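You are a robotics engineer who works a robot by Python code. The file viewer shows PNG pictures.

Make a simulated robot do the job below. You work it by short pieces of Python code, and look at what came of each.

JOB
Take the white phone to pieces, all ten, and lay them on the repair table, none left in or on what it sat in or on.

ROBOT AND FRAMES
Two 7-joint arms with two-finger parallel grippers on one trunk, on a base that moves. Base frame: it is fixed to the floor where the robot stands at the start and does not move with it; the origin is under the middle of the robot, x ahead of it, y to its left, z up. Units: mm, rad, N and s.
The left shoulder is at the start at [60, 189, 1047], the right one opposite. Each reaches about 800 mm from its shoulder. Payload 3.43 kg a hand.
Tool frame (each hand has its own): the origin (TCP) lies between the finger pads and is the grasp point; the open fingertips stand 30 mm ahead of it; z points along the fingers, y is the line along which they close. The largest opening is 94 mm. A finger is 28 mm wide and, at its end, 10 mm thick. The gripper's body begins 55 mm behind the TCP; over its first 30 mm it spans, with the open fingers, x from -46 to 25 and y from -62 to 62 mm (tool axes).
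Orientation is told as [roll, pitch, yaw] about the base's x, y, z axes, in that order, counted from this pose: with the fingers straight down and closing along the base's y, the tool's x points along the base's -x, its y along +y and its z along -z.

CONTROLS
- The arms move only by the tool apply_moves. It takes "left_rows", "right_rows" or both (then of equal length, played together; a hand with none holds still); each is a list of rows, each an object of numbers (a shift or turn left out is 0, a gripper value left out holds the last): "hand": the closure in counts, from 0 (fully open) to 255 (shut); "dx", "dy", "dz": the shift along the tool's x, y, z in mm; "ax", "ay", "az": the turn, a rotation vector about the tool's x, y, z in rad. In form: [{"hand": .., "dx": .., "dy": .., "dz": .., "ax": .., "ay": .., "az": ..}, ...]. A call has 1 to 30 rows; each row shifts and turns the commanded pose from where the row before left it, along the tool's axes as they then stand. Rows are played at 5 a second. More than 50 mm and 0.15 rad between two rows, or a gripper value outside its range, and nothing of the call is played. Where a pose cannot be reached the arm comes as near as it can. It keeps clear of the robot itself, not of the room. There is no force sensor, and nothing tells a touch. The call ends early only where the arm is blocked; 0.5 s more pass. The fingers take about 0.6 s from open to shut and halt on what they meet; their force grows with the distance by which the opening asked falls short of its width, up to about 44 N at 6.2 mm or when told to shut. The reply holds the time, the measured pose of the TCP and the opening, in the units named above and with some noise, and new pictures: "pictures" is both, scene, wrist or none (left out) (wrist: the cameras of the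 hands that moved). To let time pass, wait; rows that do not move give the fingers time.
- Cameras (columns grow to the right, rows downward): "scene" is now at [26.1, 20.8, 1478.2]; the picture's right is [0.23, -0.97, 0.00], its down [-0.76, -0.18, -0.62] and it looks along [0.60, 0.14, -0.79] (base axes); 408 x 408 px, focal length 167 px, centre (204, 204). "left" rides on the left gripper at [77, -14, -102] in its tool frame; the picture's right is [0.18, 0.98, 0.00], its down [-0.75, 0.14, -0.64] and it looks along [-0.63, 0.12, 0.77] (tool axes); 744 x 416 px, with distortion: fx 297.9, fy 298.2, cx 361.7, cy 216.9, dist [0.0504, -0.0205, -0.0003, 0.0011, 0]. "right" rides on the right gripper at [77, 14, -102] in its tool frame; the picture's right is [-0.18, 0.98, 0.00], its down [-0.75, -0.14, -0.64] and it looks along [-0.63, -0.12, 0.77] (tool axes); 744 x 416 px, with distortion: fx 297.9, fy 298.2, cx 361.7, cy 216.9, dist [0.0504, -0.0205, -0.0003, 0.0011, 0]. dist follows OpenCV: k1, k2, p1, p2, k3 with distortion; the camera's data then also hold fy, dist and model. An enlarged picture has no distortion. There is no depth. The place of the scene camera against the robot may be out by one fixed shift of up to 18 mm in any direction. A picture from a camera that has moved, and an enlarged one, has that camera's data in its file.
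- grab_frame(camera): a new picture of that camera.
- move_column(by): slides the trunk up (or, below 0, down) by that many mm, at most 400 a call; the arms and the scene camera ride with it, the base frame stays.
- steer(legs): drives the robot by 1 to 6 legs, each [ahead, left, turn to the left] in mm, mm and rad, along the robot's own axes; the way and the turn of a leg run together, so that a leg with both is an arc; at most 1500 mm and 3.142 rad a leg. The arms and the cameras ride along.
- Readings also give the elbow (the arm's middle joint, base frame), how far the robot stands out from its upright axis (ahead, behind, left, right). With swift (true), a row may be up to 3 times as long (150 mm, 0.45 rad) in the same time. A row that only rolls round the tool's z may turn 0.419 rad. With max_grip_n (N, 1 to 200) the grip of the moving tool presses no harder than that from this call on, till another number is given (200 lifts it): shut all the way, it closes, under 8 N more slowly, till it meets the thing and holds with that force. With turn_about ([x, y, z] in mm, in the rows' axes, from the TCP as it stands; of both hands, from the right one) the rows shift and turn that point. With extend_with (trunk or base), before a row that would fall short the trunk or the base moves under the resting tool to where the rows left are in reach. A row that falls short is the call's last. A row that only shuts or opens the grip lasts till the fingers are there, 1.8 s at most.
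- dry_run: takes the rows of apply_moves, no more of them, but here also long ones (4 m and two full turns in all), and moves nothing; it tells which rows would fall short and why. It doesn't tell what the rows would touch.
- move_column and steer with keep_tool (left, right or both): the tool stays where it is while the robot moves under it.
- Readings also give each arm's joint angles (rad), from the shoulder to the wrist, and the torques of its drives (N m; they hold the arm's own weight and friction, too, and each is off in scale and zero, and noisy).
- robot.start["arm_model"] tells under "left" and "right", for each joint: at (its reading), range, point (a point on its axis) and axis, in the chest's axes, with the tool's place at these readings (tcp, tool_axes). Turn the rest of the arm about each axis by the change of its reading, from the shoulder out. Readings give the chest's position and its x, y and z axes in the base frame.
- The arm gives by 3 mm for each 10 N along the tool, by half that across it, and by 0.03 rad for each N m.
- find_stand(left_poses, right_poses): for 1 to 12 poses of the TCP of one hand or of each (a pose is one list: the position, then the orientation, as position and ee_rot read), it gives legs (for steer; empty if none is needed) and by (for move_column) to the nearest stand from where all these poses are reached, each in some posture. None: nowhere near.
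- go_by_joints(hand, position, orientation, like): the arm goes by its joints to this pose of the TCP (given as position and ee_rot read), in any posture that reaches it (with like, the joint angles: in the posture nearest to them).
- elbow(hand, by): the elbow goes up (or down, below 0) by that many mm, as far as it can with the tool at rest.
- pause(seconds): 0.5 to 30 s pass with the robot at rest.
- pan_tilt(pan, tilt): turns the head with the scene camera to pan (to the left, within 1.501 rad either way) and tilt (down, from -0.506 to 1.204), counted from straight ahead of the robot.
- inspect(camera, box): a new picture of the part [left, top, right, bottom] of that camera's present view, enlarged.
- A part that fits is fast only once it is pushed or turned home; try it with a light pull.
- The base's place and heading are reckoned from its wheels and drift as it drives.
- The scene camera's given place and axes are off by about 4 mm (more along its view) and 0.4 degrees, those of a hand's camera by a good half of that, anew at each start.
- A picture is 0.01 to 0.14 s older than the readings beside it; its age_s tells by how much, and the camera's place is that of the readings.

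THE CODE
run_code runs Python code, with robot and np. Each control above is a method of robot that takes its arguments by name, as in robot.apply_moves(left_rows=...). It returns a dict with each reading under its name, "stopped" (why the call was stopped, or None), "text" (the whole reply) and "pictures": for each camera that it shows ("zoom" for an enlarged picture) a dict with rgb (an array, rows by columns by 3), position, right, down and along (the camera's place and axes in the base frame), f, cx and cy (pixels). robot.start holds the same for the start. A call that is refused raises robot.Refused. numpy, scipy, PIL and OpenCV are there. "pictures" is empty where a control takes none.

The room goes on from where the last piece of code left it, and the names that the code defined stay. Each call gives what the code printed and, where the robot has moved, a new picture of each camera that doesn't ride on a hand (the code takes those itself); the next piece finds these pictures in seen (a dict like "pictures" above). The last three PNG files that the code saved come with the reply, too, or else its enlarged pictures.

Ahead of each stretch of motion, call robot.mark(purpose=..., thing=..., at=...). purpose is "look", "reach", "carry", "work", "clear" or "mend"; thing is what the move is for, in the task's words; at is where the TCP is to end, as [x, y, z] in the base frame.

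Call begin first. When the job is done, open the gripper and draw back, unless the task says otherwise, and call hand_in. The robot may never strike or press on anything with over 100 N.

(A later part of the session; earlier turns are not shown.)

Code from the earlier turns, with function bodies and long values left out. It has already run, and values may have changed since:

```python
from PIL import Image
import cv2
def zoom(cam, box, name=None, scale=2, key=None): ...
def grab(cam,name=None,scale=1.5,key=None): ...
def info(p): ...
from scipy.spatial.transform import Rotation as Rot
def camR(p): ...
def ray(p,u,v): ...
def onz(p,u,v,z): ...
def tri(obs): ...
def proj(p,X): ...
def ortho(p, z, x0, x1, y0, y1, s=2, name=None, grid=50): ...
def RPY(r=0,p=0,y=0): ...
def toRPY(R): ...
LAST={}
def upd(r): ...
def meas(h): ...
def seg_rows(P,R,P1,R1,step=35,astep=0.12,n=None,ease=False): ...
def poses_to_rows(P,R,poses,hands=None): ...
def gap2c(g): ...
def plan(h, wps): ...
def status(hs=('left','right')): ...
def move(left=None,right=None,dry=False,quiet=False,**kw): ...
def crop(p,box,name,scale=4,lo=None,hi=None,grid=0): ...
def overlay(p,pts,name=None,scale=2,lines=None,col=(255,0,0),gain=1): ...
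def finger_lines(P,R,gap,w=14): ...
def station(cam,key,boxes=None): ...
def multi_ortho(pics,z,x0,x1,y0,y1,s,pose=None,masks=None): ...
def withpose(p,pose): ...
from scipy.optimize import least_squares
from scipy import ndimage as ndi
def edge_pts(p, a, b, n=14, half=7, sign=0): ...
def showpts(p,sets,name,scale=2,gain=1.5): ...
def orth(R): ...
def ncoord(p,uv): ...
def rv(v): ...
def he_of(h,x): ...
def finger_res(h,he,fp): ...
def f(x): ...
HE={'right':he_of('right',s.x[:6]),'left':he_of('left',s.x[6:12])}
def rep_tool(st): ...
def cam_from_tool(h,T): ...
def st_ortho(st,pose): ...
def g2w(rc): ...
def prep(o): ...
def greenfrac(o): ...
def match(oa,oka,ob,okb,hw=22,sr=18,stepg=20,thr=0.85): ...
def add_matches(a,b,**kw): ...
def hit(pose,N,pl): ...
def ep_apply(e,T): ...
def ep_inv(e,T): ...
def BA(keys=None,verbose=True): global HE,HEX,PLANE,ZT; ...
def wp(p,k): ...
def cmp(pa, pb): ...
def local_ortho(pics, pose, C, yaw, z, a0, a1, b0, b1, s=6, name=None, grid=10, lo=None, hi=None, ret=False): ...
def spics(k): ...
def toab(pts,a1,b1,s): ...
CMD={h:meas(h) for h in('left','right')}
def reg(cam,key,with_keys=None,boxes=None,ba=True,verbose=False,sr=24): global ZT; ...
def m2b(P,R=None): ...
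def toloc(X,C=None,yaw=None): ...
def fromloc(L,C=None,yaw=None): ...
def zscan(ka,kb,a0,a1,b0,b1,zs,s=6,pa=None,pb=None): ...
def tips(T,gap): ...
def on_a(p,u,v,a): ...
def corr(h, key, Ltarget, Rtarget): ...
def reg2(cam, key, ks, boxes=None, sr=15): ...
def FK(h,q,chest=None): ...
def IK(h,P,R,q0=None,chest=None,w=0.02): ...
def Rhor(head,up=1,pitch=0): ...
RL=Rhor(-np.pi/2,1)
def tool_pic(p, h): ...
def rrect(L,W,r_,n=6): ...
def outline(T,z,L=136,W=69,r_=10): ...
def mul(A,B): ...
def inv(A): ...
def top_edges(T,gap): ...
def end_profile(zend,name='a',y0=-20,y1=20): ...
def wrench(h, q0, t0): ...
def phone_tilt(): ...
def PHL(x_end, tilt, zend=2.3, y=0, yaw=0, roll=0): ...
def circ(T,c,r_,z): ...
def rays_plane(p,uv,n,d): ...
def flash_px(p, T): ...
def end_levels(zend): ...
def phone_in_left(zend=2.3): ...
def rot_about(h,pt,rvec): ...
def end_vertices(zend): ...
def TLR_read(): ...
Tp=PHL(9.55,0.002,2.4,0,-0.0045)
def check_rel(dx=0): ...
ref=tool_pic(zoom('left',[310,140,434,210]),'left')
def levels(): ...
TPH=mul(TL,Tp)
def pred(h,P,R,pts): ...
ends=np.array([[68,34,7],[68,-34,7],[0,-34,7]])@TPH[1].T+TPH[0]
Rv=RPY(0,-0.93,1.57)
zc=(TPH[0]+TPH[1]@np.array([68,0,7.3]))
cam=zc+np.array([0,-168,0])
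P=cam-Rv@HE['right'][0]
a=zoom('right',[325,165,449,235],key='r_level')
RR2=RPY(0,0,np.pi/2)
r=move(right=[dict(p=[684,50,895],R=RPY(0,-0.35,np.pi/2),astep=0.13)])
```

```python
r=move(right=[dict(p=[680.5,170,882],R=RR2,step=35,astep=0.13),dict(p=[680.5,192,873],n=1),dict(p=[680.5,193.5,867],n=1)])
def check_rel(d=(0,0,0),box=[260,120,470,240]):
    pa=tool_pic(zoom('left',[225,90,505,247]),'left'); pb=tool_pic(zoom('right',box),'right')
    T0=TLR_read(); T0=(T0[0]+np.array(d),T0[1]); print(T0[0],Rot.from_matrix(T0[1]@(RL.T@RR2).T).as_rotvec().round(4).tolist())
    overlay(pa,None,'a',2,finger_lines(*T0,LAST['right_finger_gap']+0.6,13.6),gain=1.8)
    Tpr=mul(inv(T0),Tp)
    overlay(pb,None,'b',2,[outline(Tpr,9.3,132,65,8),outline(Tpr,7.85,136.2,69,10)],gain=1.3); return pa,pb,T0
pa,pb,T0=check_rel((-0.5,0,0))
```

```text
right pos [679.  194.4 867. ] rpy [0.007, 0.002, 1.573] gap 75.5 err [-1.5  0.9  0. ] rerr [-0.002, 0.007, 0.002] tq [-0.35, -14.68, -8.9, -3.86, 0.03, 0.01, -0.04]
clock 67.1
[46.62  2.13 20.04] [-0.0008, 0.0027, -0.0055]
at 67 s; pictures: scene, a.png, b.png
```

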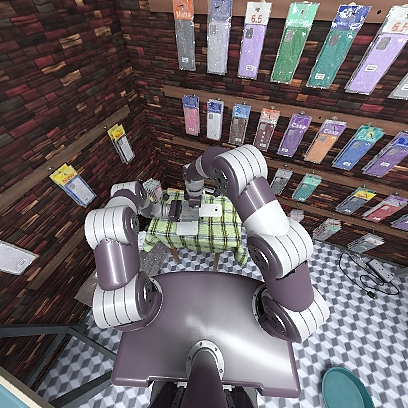

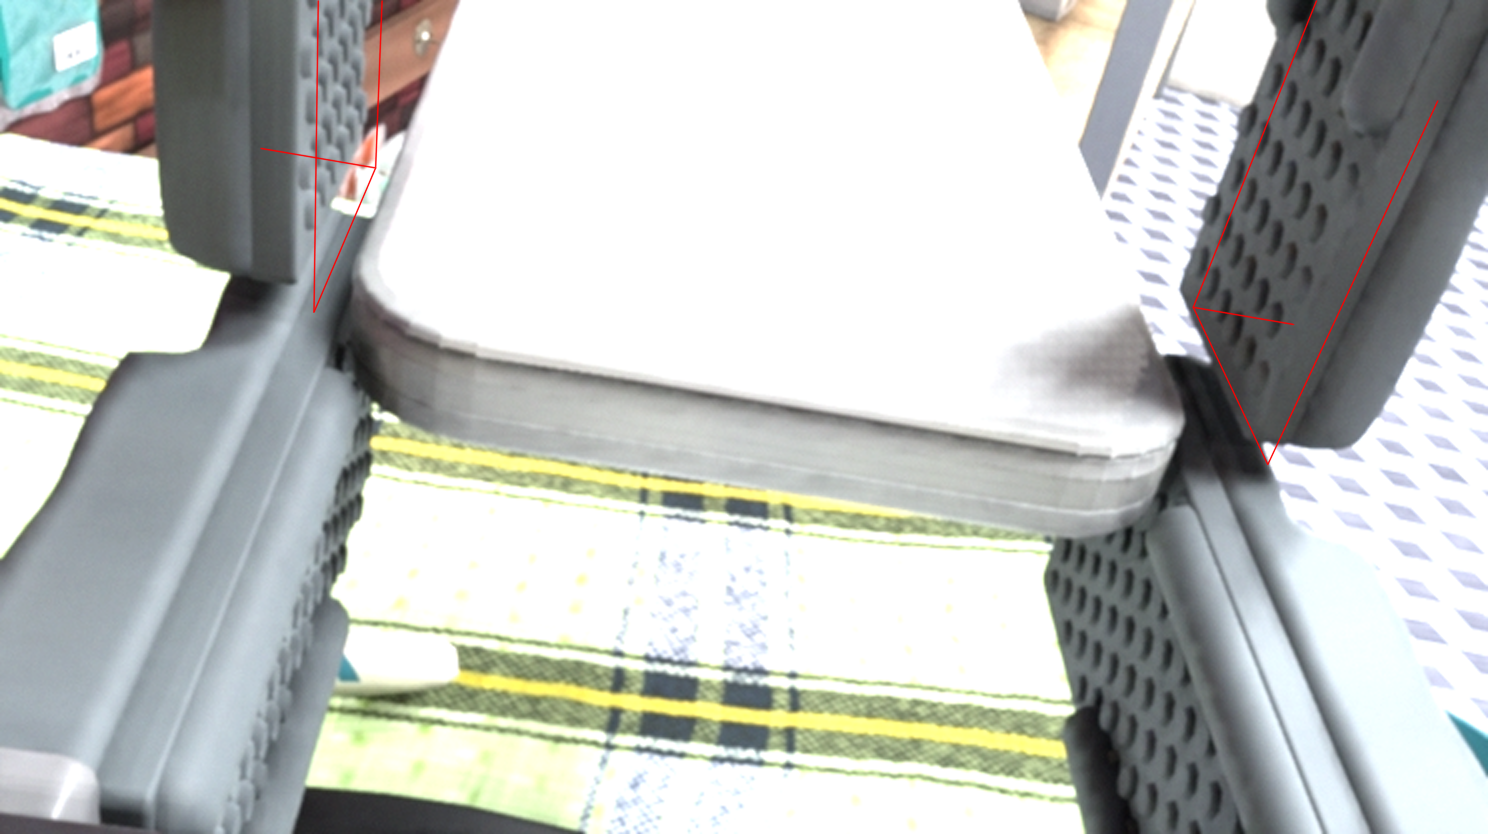

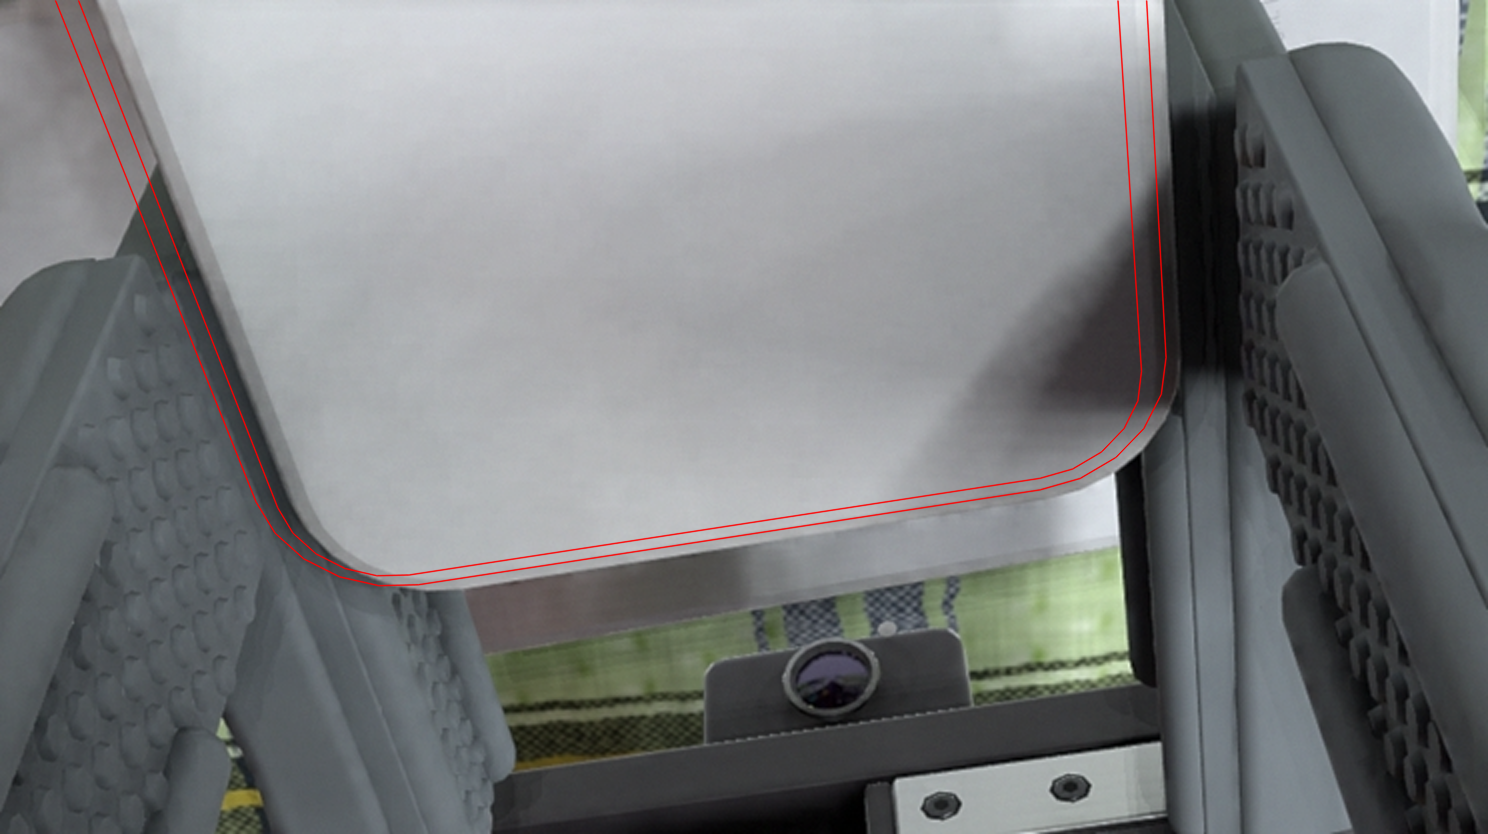

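```python
def line_res(p,uv,a,t):
    out=[]
    for u,v in uv:
        o,d=ray(p,u,v); n=np.cross(d,t); n/=np.linalg.norm(n); out.append(n@(a-o))
    return np.array(out)
def auto_edge(p,A,B,half=5,n=10):
    uv=proj(p,np.array([A,B])); return edge_pts(p,uv[0],uv[1],n,half)
def fit_rel(T0,pa,pb,gap,obsL,obsR,Tph):
    def T_(x): return T0[0]+x[:3],rv(x[3:6])@T0[1]
    def f(x):
        T=T_(x); r_=[]
        for uv,a,t in obsL: r_.append(line_res(pa,uv,T[0]+T[1]@np.array(a),T[1]@np.array(t))/(0.08*np.sqrt(len(uv)/2)))
        Q=mul(inv(T),Tph)
        for uv,a,t in obsR: r_.append(line_res(pb,uv,Q[0]+Q[1]@np.array(a),Q[1]@np.array(t))/(0.08*np.sqrt(len(uv)/2)))
        r_.append(x/[1.5,1.5,1.5,.003,.003,.003]); return np.concatenate(r_)
    so=least_squares(f,np.zeros(6),loss='soft_l1',x_scale=[1,1,1,.003,.003,.003]); print('fit',so.x.round(4).tolist(),'cost',round(so.cost,1)); return T_(so.x)
def rel_auto(T0,pa,pb,gap,Tph,half=5):
    T=T0; g=gap/2+0.1
    for it in range(2):
        W=lambda q:T[0]+T[1]@np.array(q,float)
        sx=-1 if (T[1][:,0]@[0,0,1])>0 else 1   # tool x side that faces the left camera
        sy=1 if T[1][1,1]>0 else -1
        obsL=[]
        for s_ in(1,-1):
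            obsL.append((auto_edge(pa,W((sx*13.6,s_*(g+0.8),30)),W((sx*13.6,s_*(g+3.5),30)),half,4),(sx*13.6,0,30),(0,1,0)))
        obsL.append((auto_edge(pa,W((-10,sy*g,30)),W((10,sy*g,30)),half,8),(0,sy*g,30),(1,0,0)))
        Q=mul(inv(T),Tph); V=lambda q:Q[0]+Q[1]@np.array(q,float)
        obsR=[(auto_edge(pb,V((-56,s_*34.5,7.85)),V((-36,s_*34.5,7.85)),half),(0,s_*34.5,7.85),(1,0,0)) for s_ in(1,-1)]
        obsR.append((auto_edge(pb,V((-67.5,-20,8.5)),V((-67.5,20,8.5)),half),(-67.5,0,8.5),(0,1,0)))
        T=fit_rel(T0,pa,pb,gap,obsL,obsR,Tph); half=3
    im=overlay(pa,None,None,2,finger_lines(*T,gap+0.2,13.6),gain=1.8)
    for uv,_,_ in obsL:
        for u,v in uv*2: cv2.circle(im,(int(u),int(v)),2,(0,255,0),-1)
    Image.fromarray(im).save('a.png')
    im=overlay(pb,None,None,2,[outline(mul(inv(T),Tph),7.85,136.2,69,10)],gain=1.3)
    for uv,_,_ in obsR:
        for u,v in uv*2: cv2.circle(im,(int(u),int(v)),2,(0,255,0),-1)
    Image.fromarray(im).save('b.png')
    Q=mul(inv(Tph),T); print('tips in phone frame',tips(Q,gap).round(2).tolist())
    return T
T=rel_auto((T0[0]+[1.6,-1.3,0.5],T0[1]),pa,pb,75.5,Tp)
```

```text
fit [-0.14, -0.4362, 0.4092, -0.0, 0.0048, 0.0016] cost 30.8
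fit [-0.1527, -0.4605, 0.2716, -0.0002, 0.0075, 0.0018] cost 28.9
tips in phone frame [[-35.13, -38.1, 8.73], [-63.13, -38.19, 8.5], [-35.39, 37.4, 8.45], [-63.39, 37.31, 8.22]]
at 67 s; pictures: a.png, b.png
```

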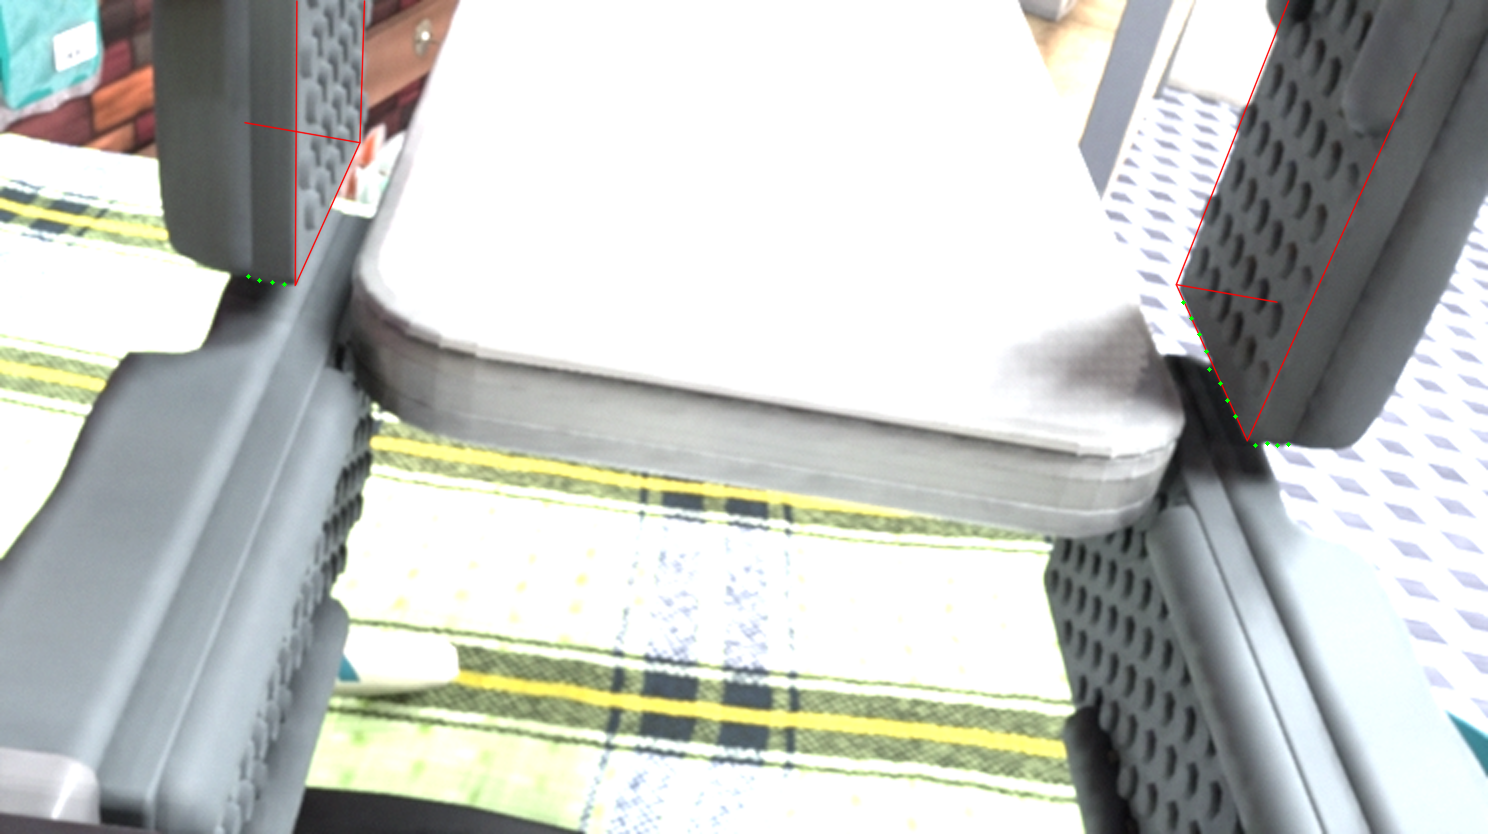

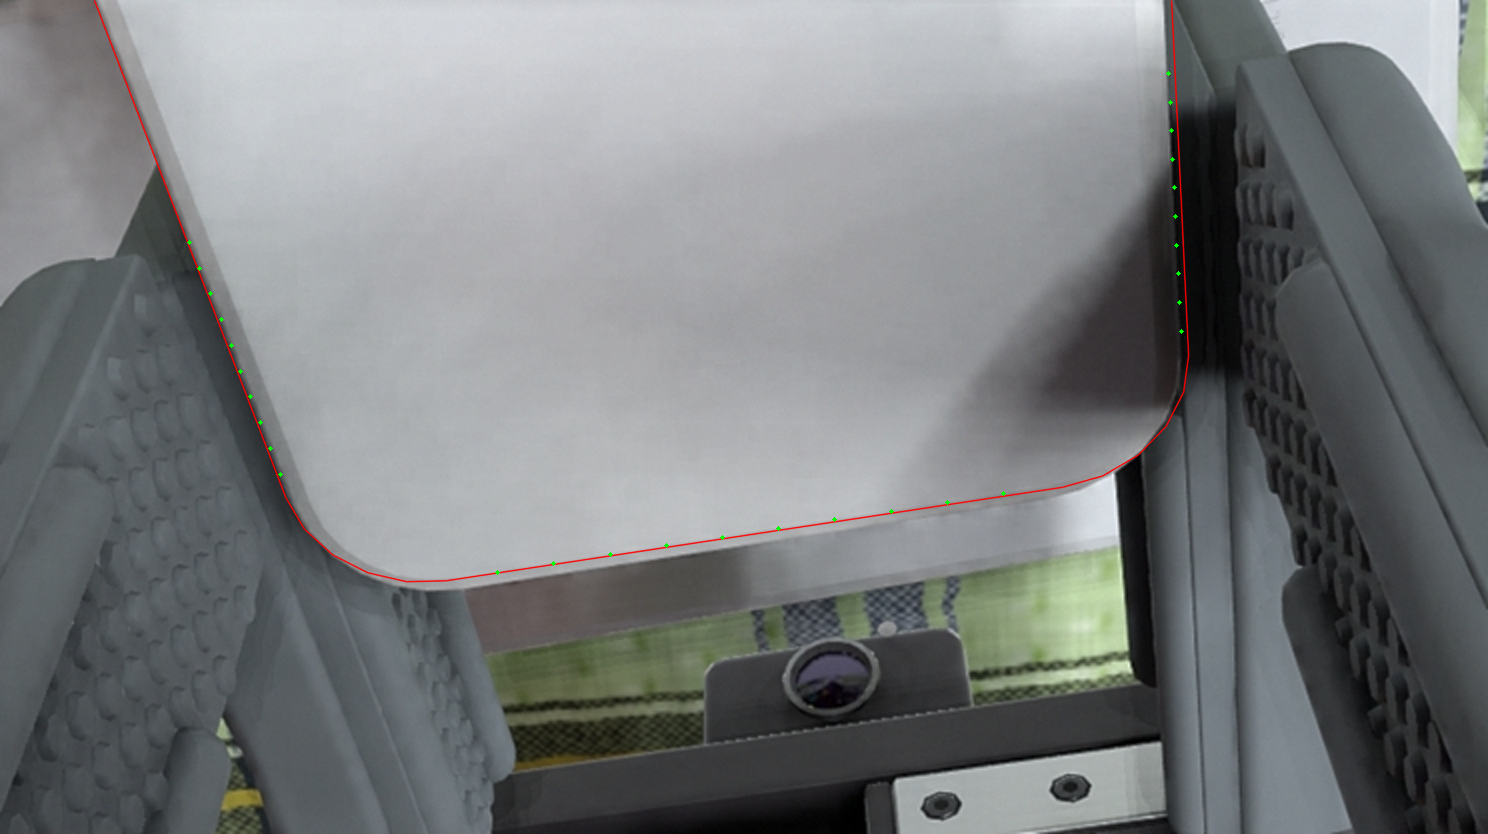

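```python
r=move(right=[dict(d=[0.3,0.5,-2.3],n=2)])
pa=tool_pic(zoom('left',[225,90,505,247]),'left'); pb=tool_pic(zoom('right',[260,120,470,240]),'right'); T0=TLR_read()
T=rel_auto((T0[0]+[0.7,-1.6,1.4],T0[1]),pa,pb,75.5,Tp)
```

```text
right pos [680.  194.5 865.1] rpy [0.007, 0.0, 1.573] gap 75.5 err [-0.8  0.5  0.4] rerr [-0.0, 0.007, 0.002] tq [-0.22, -14.14, -9.04, -4.21, -0.05, 0.02, 0.01]
clock 67.8
fit [-0.6356, -0.0405, -0.2247, -0.006, 0.0017, -0.0034] cost 30.3
fit [-0.7209, -0.0026, -0.4905, -0.0051, 0.0065, -0.0032] cost 25.2
tips in phone frame [[-35.18, -37.83, 6.68], [-63.18, -37.77, 6.56], [-35.03, 37.67, 6.06], [-63.03, 37.72, 5.95]]
at 68 s; pictures: scene, a.png, b.png
```

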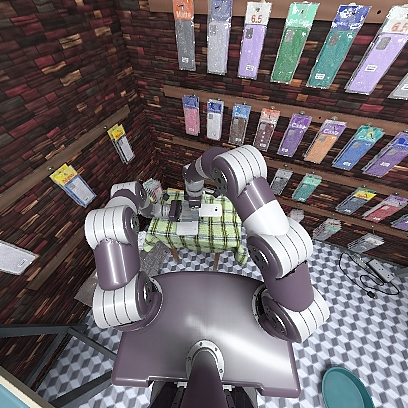

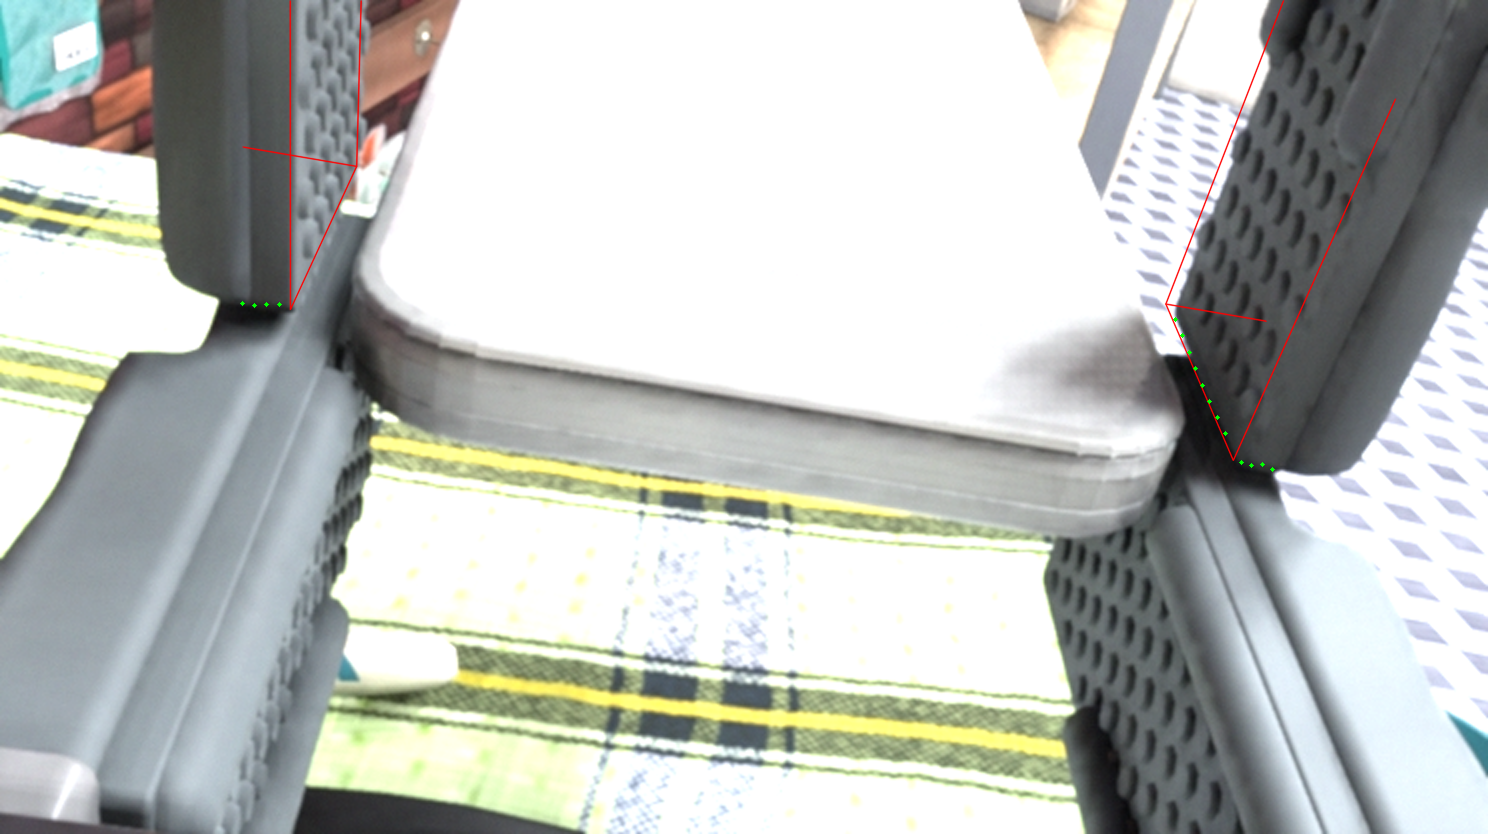

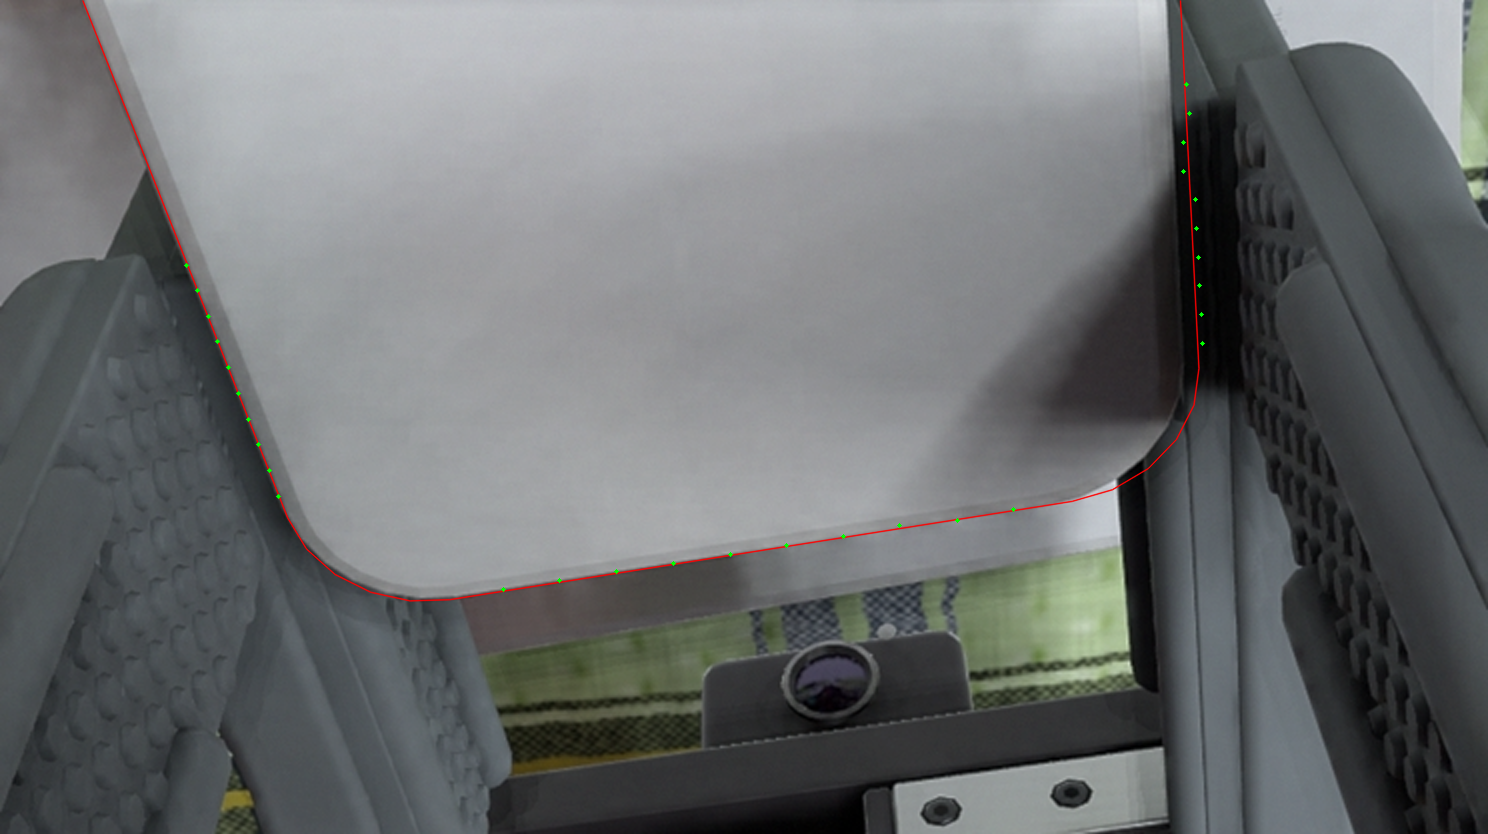

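```python
robot.mark(purpose="work", thing="white phone's back cover", at=[680,194,880])
P,R=rot_about('right',[680.5,194,835],[0,-0.006,0])
r=move(right=[dict(p=P+[0,0,-0.3],R=R,n=1),dict(n=1,gap=0)],max_grip_n=60)
TQ0={h:np.array(LAST[h+'_joint torques']) for h in('left','right')}
levels()
def rim_shift():
    a=tool_pic(zoom('left',[310,50,434,120]),'left'); c=flash_px(a,Tp); print('flash px',c)
rim_shift()
pa=tool_pic(zoom('left',[225,90,505,247]),'left'); crop(pa,[0,0,744,417],'a',2,10,150)
r=move(right=[dict(d=[0,5,0],n=3)]); print({h:wrench(h,None,TQ0[h]) for h in TQ0}); levels(); rim_shift()
r=move(right=[dict(d=[0,-10,0],n=4)]); print({h:wrench(h,None,TQ0[h]) for h in TQ0}); levels(); rim_shift()
pa=tool_pic(zoom('left',[225,90,505,247]),'left'); crop(pa,[0,0,744,417],'b',2,10,150)
```

```text
right pos [680.4 194.2 864.7] rpy [0.001, 0.0, 1.571] gap 68.5 err [-0.22  0.2   0.3 ] rerr [-0.0, 0.007, 0.0] tq [-0.01, -14.27, -9.05, -3.84, -0.15, 0.13, 0.03]
clock 68.9
rim 17.46 band/frame 15.2 frame/display 11.98
flash px [245.  156.5]
right pos [679.8 198.4 865.2] rpy [0.0, 0.004, 1.572] gap 68.5 err [-0.82 -0.6   0.8 ] rerr [-0.004, 0.006, 0.001] tq [-3.04, -14.21, -9.89, -5.1, 0.72, -0.42, 0.03]
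clock 69.8
{'left': array([ 2.31, -4.82, -1.24, -0.26, -0.04, -0.27]), 'right': array([ 0.12,  7.9 , -0.79, -0.24,  0.26, -0.  ])}
rim 17.44 band/frame 15.18 frame/display 11.98
flash px [245.  156.5]
right pos [680.4 190.6 864.6] rpy [0.002, -0.007, 1.572] gap 68.5 err [-0.22  1.6   0.2 ] rerr [0.007, 0.008, 0.001] tq [3.45, -13.4, -7.92, -2.46, -1.23, 0.8, -0.01]
clock 70.9
{'left': array([-0.57,  7.38, -0.86, -0.42, -0.01, -0.27]), 'right': array([ 1.29, -8.23, -0.48,  0.  ,  0.01,  0.04])}
rim 17.46 band/frame 15.2 frame/display 11.96
flash px [244.5 157. ]
at 71 s; pictures: scene, a.png, b.png
```

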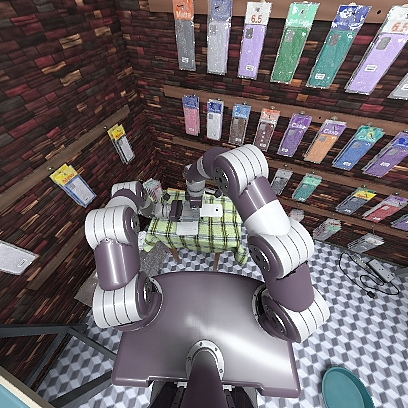

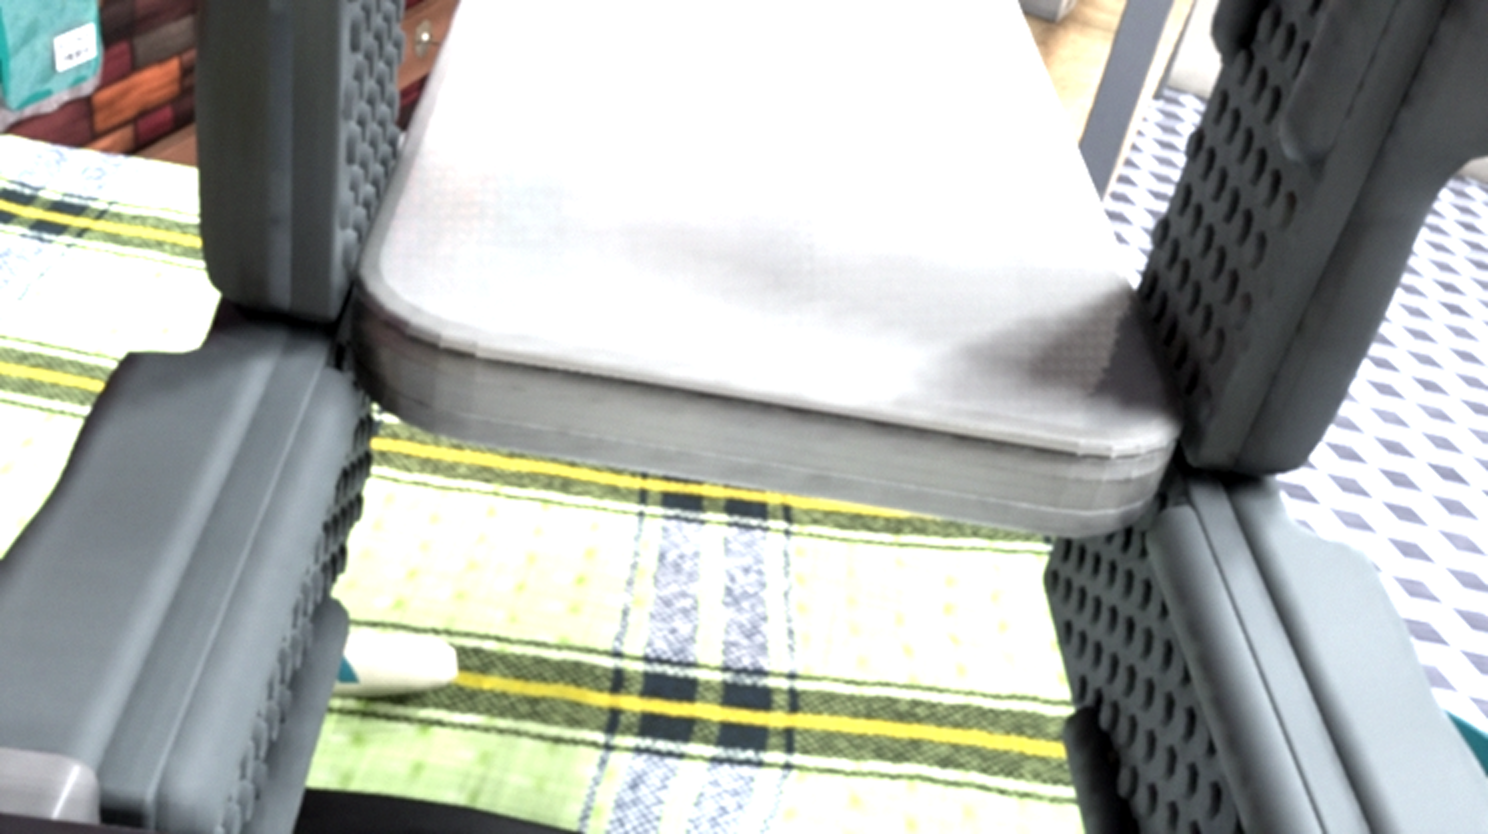

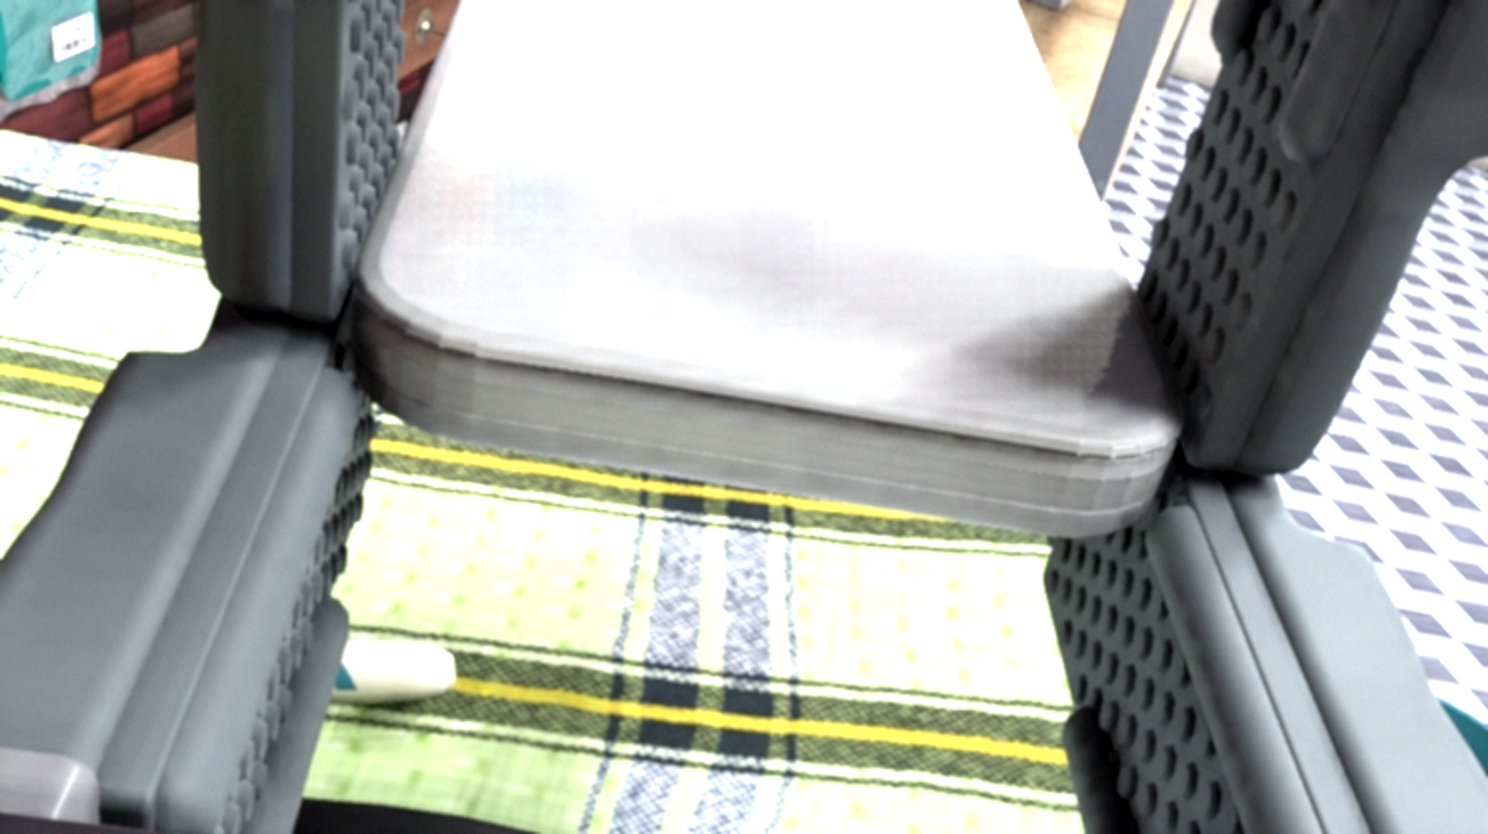

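```python
def pull(dz,n,dy=0,k=0.0014):
    P,R=rot_about('left',[680.5,194,835],[k*dz,0,0])
    r=move(right=[dict(d=[0,dy,dz],n=n)],left=[dict(p=P,R=R,n=n)])
    print({h:wrench(h,None,TQ0[h]) for h in TQ0}); levels()
    pa=tool_pic(zoom('left',[225,90,505,247]),'left'); crop(pa,[0,0,744,417],'a',2,10,150)
pull(13,8,5)
```

```text
left pos [680.4 214.4 824.6] rpy [-0.445, 1.565, 1.125] gap 68.3 err [ 0.4  -0.87  4.22] rerr [-0.013, -0.002, -0.001] tq [1.76, -6.87, -3.62, -2.16, 0.31, 2.22, 0.1]
right pos [680.1 193.4 870.1] rpy [-0.004, 0.0, 1.569] gap 68.5 err [-0.52 -0.6  -7.3 ] rerr [0.0, 0.002, -0.002] tq [-0.29, -22.14, -14.01, -5.6, 0.07, 1.43, -0.19]
clock 72.9
{'left': array([  3.67,   1.41, -14.3 ,   0.31,   0.04,  -0.17]), 'right': array([-5.52, -3.18, 19.64,  0.38,  0.26,  0.21])}
rim 17.46 band/frame 15.18 frame/display 11.96
at 73 s; pictures: scene, a.png
```

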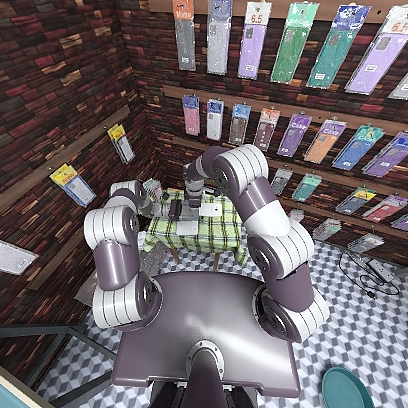

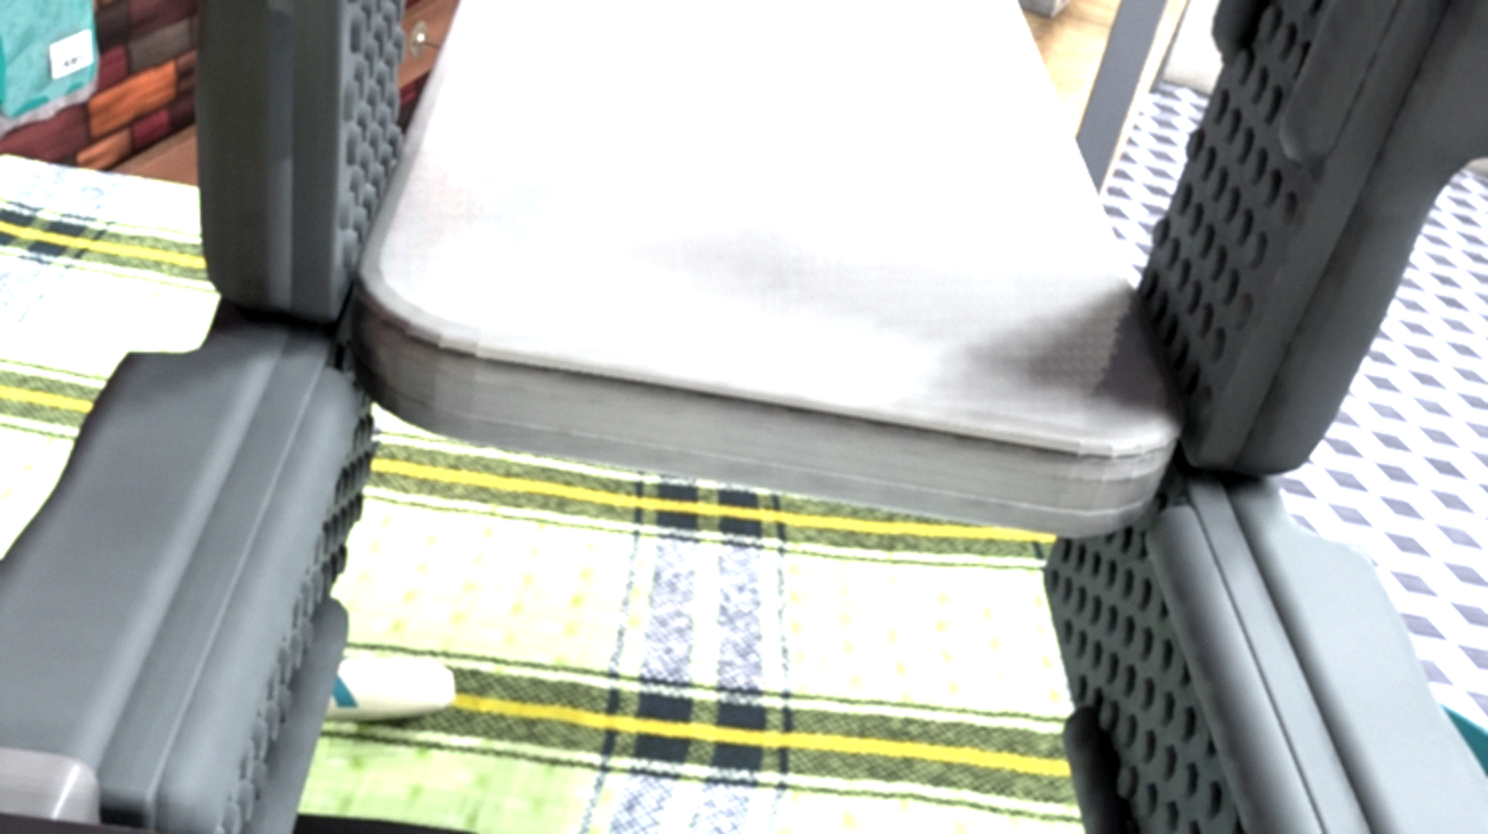

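```python
pull(5,5)
```

```text
left pos [680.5 214.2 826.1] rpy [-1.231, 1.564, 0.337] gap 68.3 err [ 0.5  -1.17  5.57] rerr [-0.023, -0.006, -0.003] tq [2.48, -4.87, -2.33, -1.83, -0.01, 3.17, 0.08]
right pos [680.2 194.6 871.9] rpy [0.0, 0.005, 1.568] gap 68.5 err [ -0.42   0.6  -10.5 ] rerr [-0.005, 0.006, -0.003] tq [-0.87, -24.01, -16.1, -6.91, 0.16, 1.65, -0.18]
clock 74.1
{'left': array([  3.33,   3.22, -19.97,   0.15,   0.02,  -0.12]), 'right': array([-4.82, -1.25, 24.87, -0.  ,  0.62,  0.2 ])}
rim 17.5 band/frame 15.2 frame/display 11.96
at 74 s; pictures: scene, a.png
```

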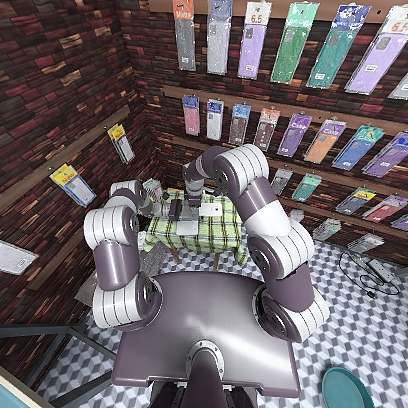

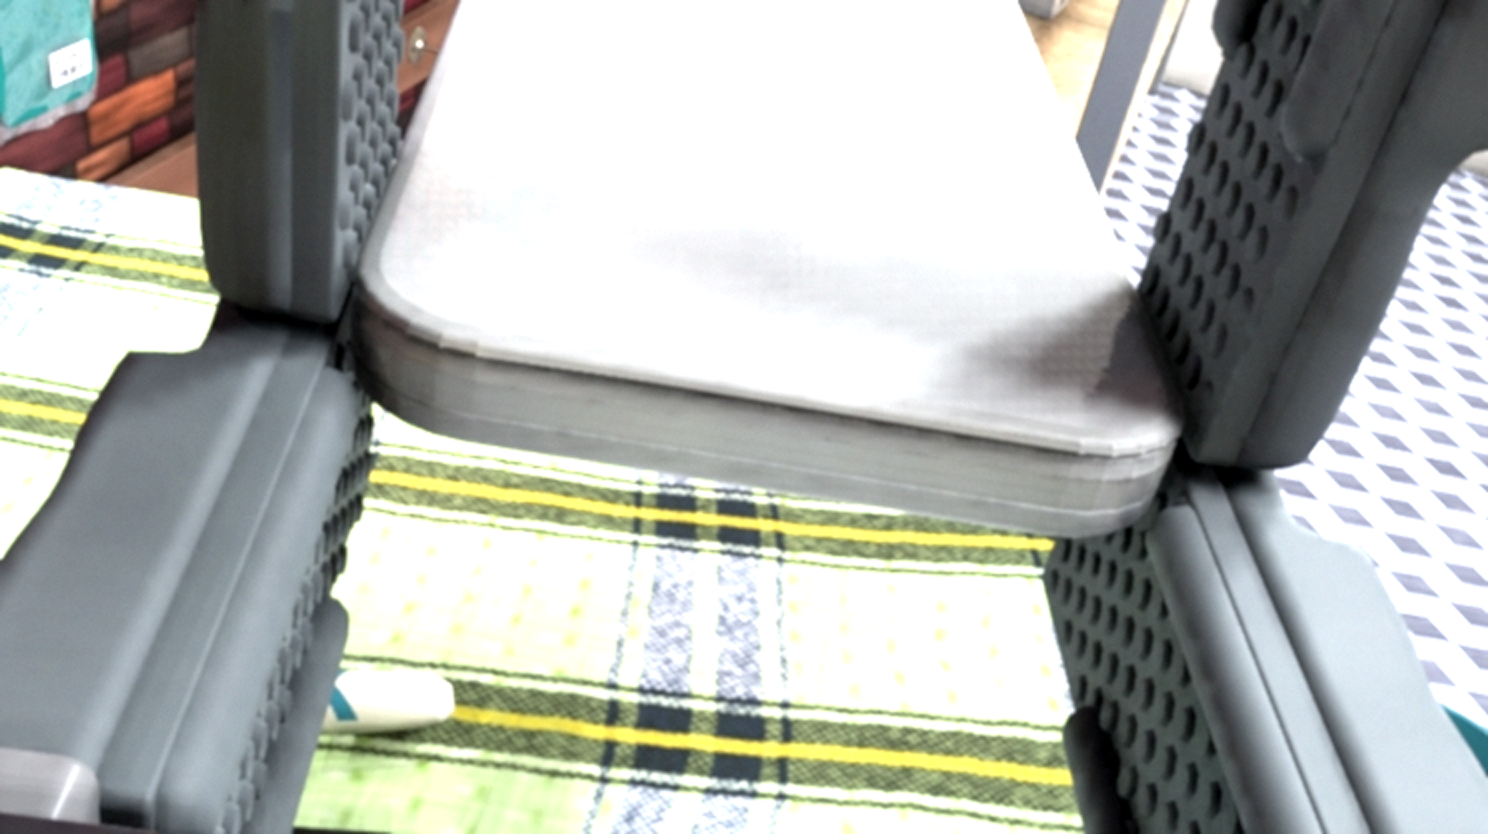

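```python
def fine_levels(n=3):
    xs=np.arange(21,9,-0.01); out=[]
    for _ in range(n):
        a=tool_pic(zoom('left',[310,140,434,210]),'left'); o=[]
        for ya,yb in[(-19,-5),(8,21)]:
            X,Y=np.meshgrid(xs,np.arange(ya,yb,0.1),indexing='ij'); uv=proj(a,np.stack([X,Y,np.full_like(X,2.3)],-1)).astype(np.float32)
            pr=cv2.remap(a['rgb'].astype(np.float32),uv[...,0]-.5,uv[...,1]-.5,cv2.INTER_CUBIC).mean((1,2))
            g=-np.gradient(ndi.gaussian_filter1d(pr,3)); m=(xs>16.5); i=np.argmax(g*m); w=np.clip(g[max(i-20,0):i+21]-0.5*g[i],0,None); o.append(xs[max(i-20,0):i+21]@w/w.sum())
        out.append(o)
    return np.mean(out,0)
def tip_heights(anear=None,show=True):
    # lower edge of each right finger's face that looks at the left camera, in phone z
    g=LAST['right_finger_gap']/2; res=[]; ims=[]
    for s_,box in[(1,[260,115,350,166]),(-1,[405,145,495,196])]:
        p=tool_pic(zoom('left',box),'left')
        zs=np.arange(9,4,-0.01); Z,B=np.meshgrid(zs,s_*np.arange(g+0.7,g+3.3,0.05),indexing='ij')
        W=np.stack([np.full_like(Z,ANEAR),B,Z],-1)@Tp[1].T+Tp[0]; uv=proj(p,W).astype(np.float32)
        pr=cv2.remap(p['rgb'].astype(np.float32),uv[...,0]-.5,uv[...,1]-.5,cv2.INTER_CUBIC).mean((1,2))
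        gr=-np.gradient(ndi.gaussian_filter1d(np.log(pr+5),4)); i=np.argmax(gr[20:-20])+20; res.append(zs[i])
        ims.append(overlay(p,W[i,[0,-1]],None,1,gain=2.5))
    if show: Image.fromarray(np.hstack(ims)).save('b.png')
    return np.round(res,2)
pb=tool_pic(zoom('right',[260,120,470,240]),'right')
# where the phone's end lies in the right tool frame
e=edge_pts(pb,(500/2,590/2),(1000/2,515/2),10,6)
for zt in(27.3,27.6): print([round(float(rays_plane(pb,[uv],np.array([0,0,1.]),zt)[0][0]),2) for uv in e])
showpts(pb,[e],'a',2,1.2)
ANEAR=-62.3
print(fine_levels(),tip_heights())
```

```text
[-18.61, -18.57, -18.57, -18.56, -18.52, -18.47, -18.45, -17.4, -18.59, -18.5]
[-18.83, -18.79, -18.79, -18.78, -18.74, -18.69, -18.67, -17.62, -18.81, -18.73]
[17.44 17.46] [5.06 5.62]
at 74 s; pictures: a.png, b.png
```

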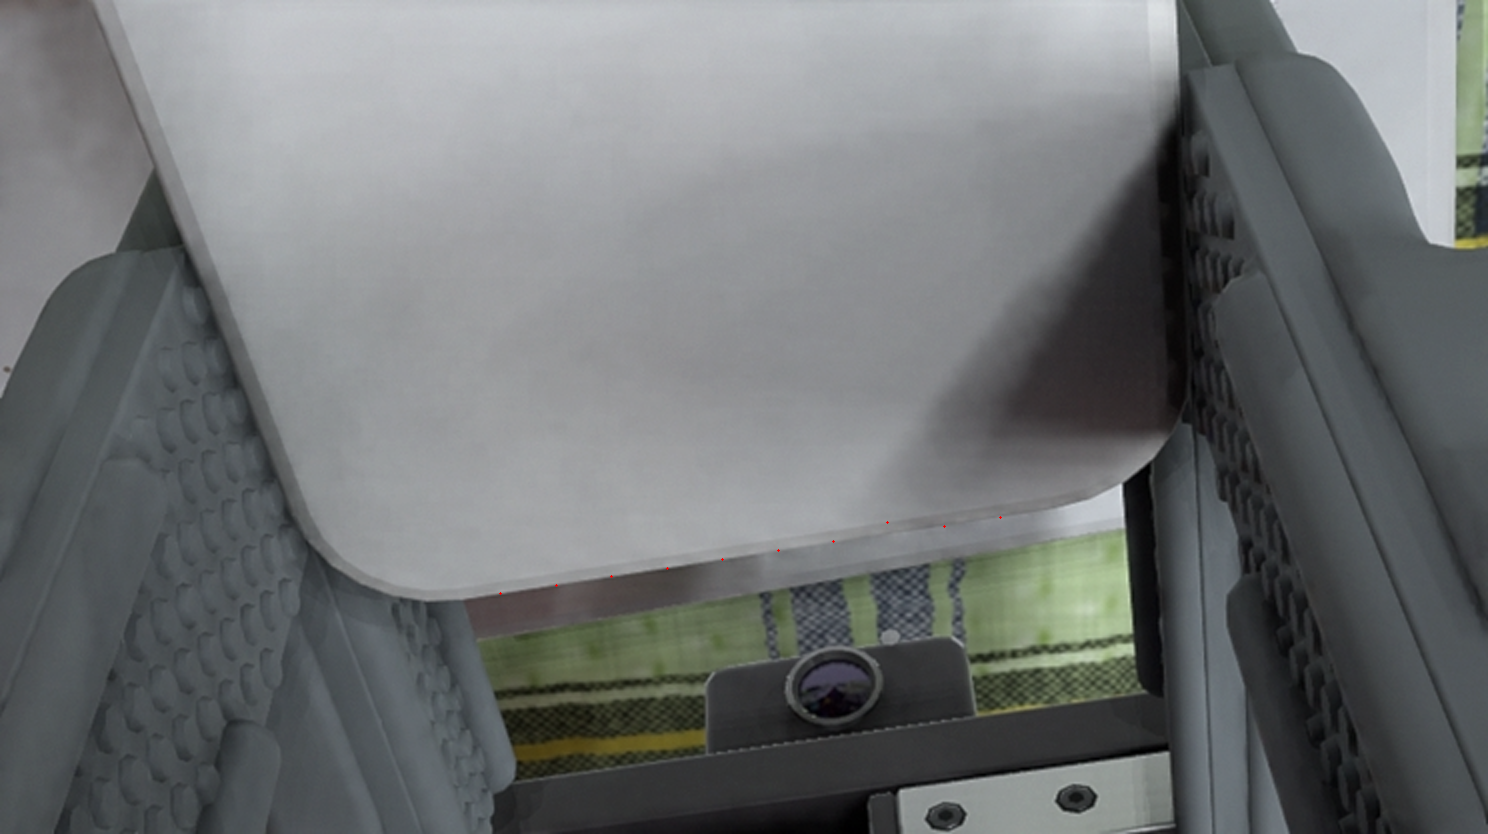

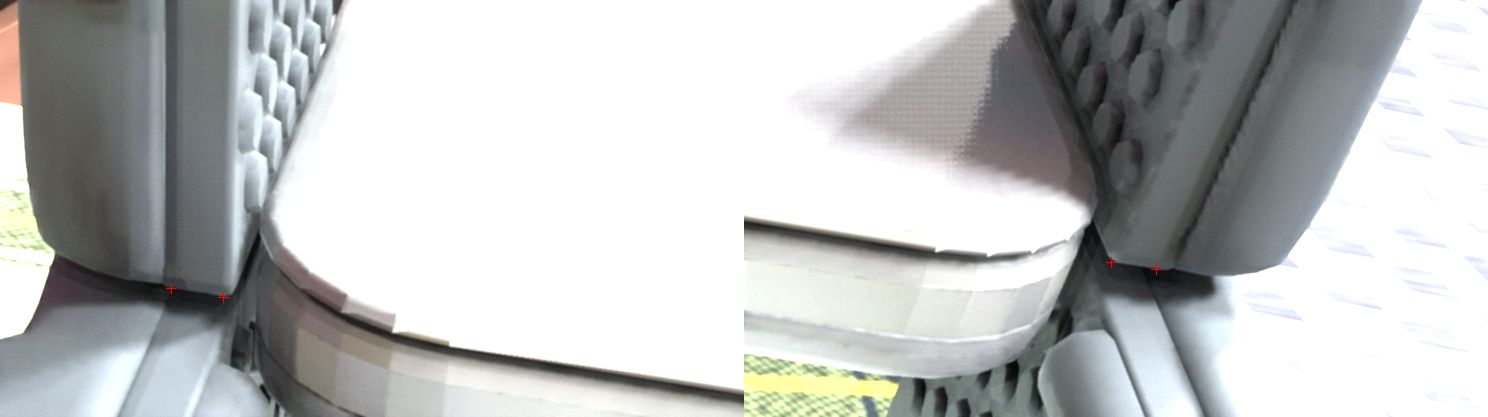

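```python
ANEAR=-62.6
def tip_h(p,s_,anear,g):
    zs=np.arange(9,4,-0.01); Z,B=np.meshgrid(zs,s_*np.arange(g+0.7,g+3.3,0.05),indexing='ij')
    W=np.stack([np.full_like(Z,anear),B,Z],-1)@Tp[1].T+Tp[0]; uv=proj(p,W).astype(np.float32)
    pr=cv2.remap(p['rgb'].astype(np.float32),uv[...,0]-.5,uv[...,1]-.5,cv2.INTER_CUBIC).mean((1,2))
    gr=-np.gradient(ndi.gaussian_filter1d(np.log(pr+5),4)); i=np.argmax(gr[20:-20])+20; return zs[i],overlay(p,W[i,[0,-1]],None,1,gain=2.5)
ims=[]
for s_,box,fn in[(1,[260,110,350,165],'pics/255_zoom.png'),(-1,[400,135,490,190],'pics/254_zoom.png')]:
    p=tool_pic(zoom('left',box),'left'); p['rgb']=np.array(Image.open(fn).convert('RGB')); h_,im=tip_h(p,s_,-59.6,34.25); print(h_); ims.append(im)
Image.fromarray(np.hstack(ims)).save('a.png')
xs=np.arange(21,9,-0.01)
for fn in['220','239','253']:
    a=dict(ref); a['rgb']=np.array(Image.open(f'pics/{fn}_zoom.png').convert('RGB')); o=[]
    for ya,yb in[(-19,-5),(8,21)]:
        X,Y=np.meshgrid(xs,np.arange(ya,yb,0.1),indexing='ij'); uv=proj(a,np.stack([X,Y,np.full_like(X,2.3)],-1)).astype(np.float32)
        pr=cv2.remap(a['rgb'].astype(np.float32),uv[...,0]-.5,uv[...,1]-.5,cv2.INTER_CUBIC).mean((1,2))
        g=-np.gradient(ndi.gaussian_filter1d(pr,3)); m=(xs>16.5); i=np.argmax(g*m); w=np.clip(g[max(i-20,0):i+21]-0.5*g[i],0,None); o.append(round(float(xs[max(i-20,0):i+21]@w/w.sum()),3))
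    print(fn,o)
print(fine_levels().round(3).tolist())
```

```text
6.67000000000005
7.350000000000035
220 [17.377, 17.389]
239 [17.382, 17.395]
253 [17.455, 17.466]
[17.435, 17.459]
at 74 s; pictures: a.png
```

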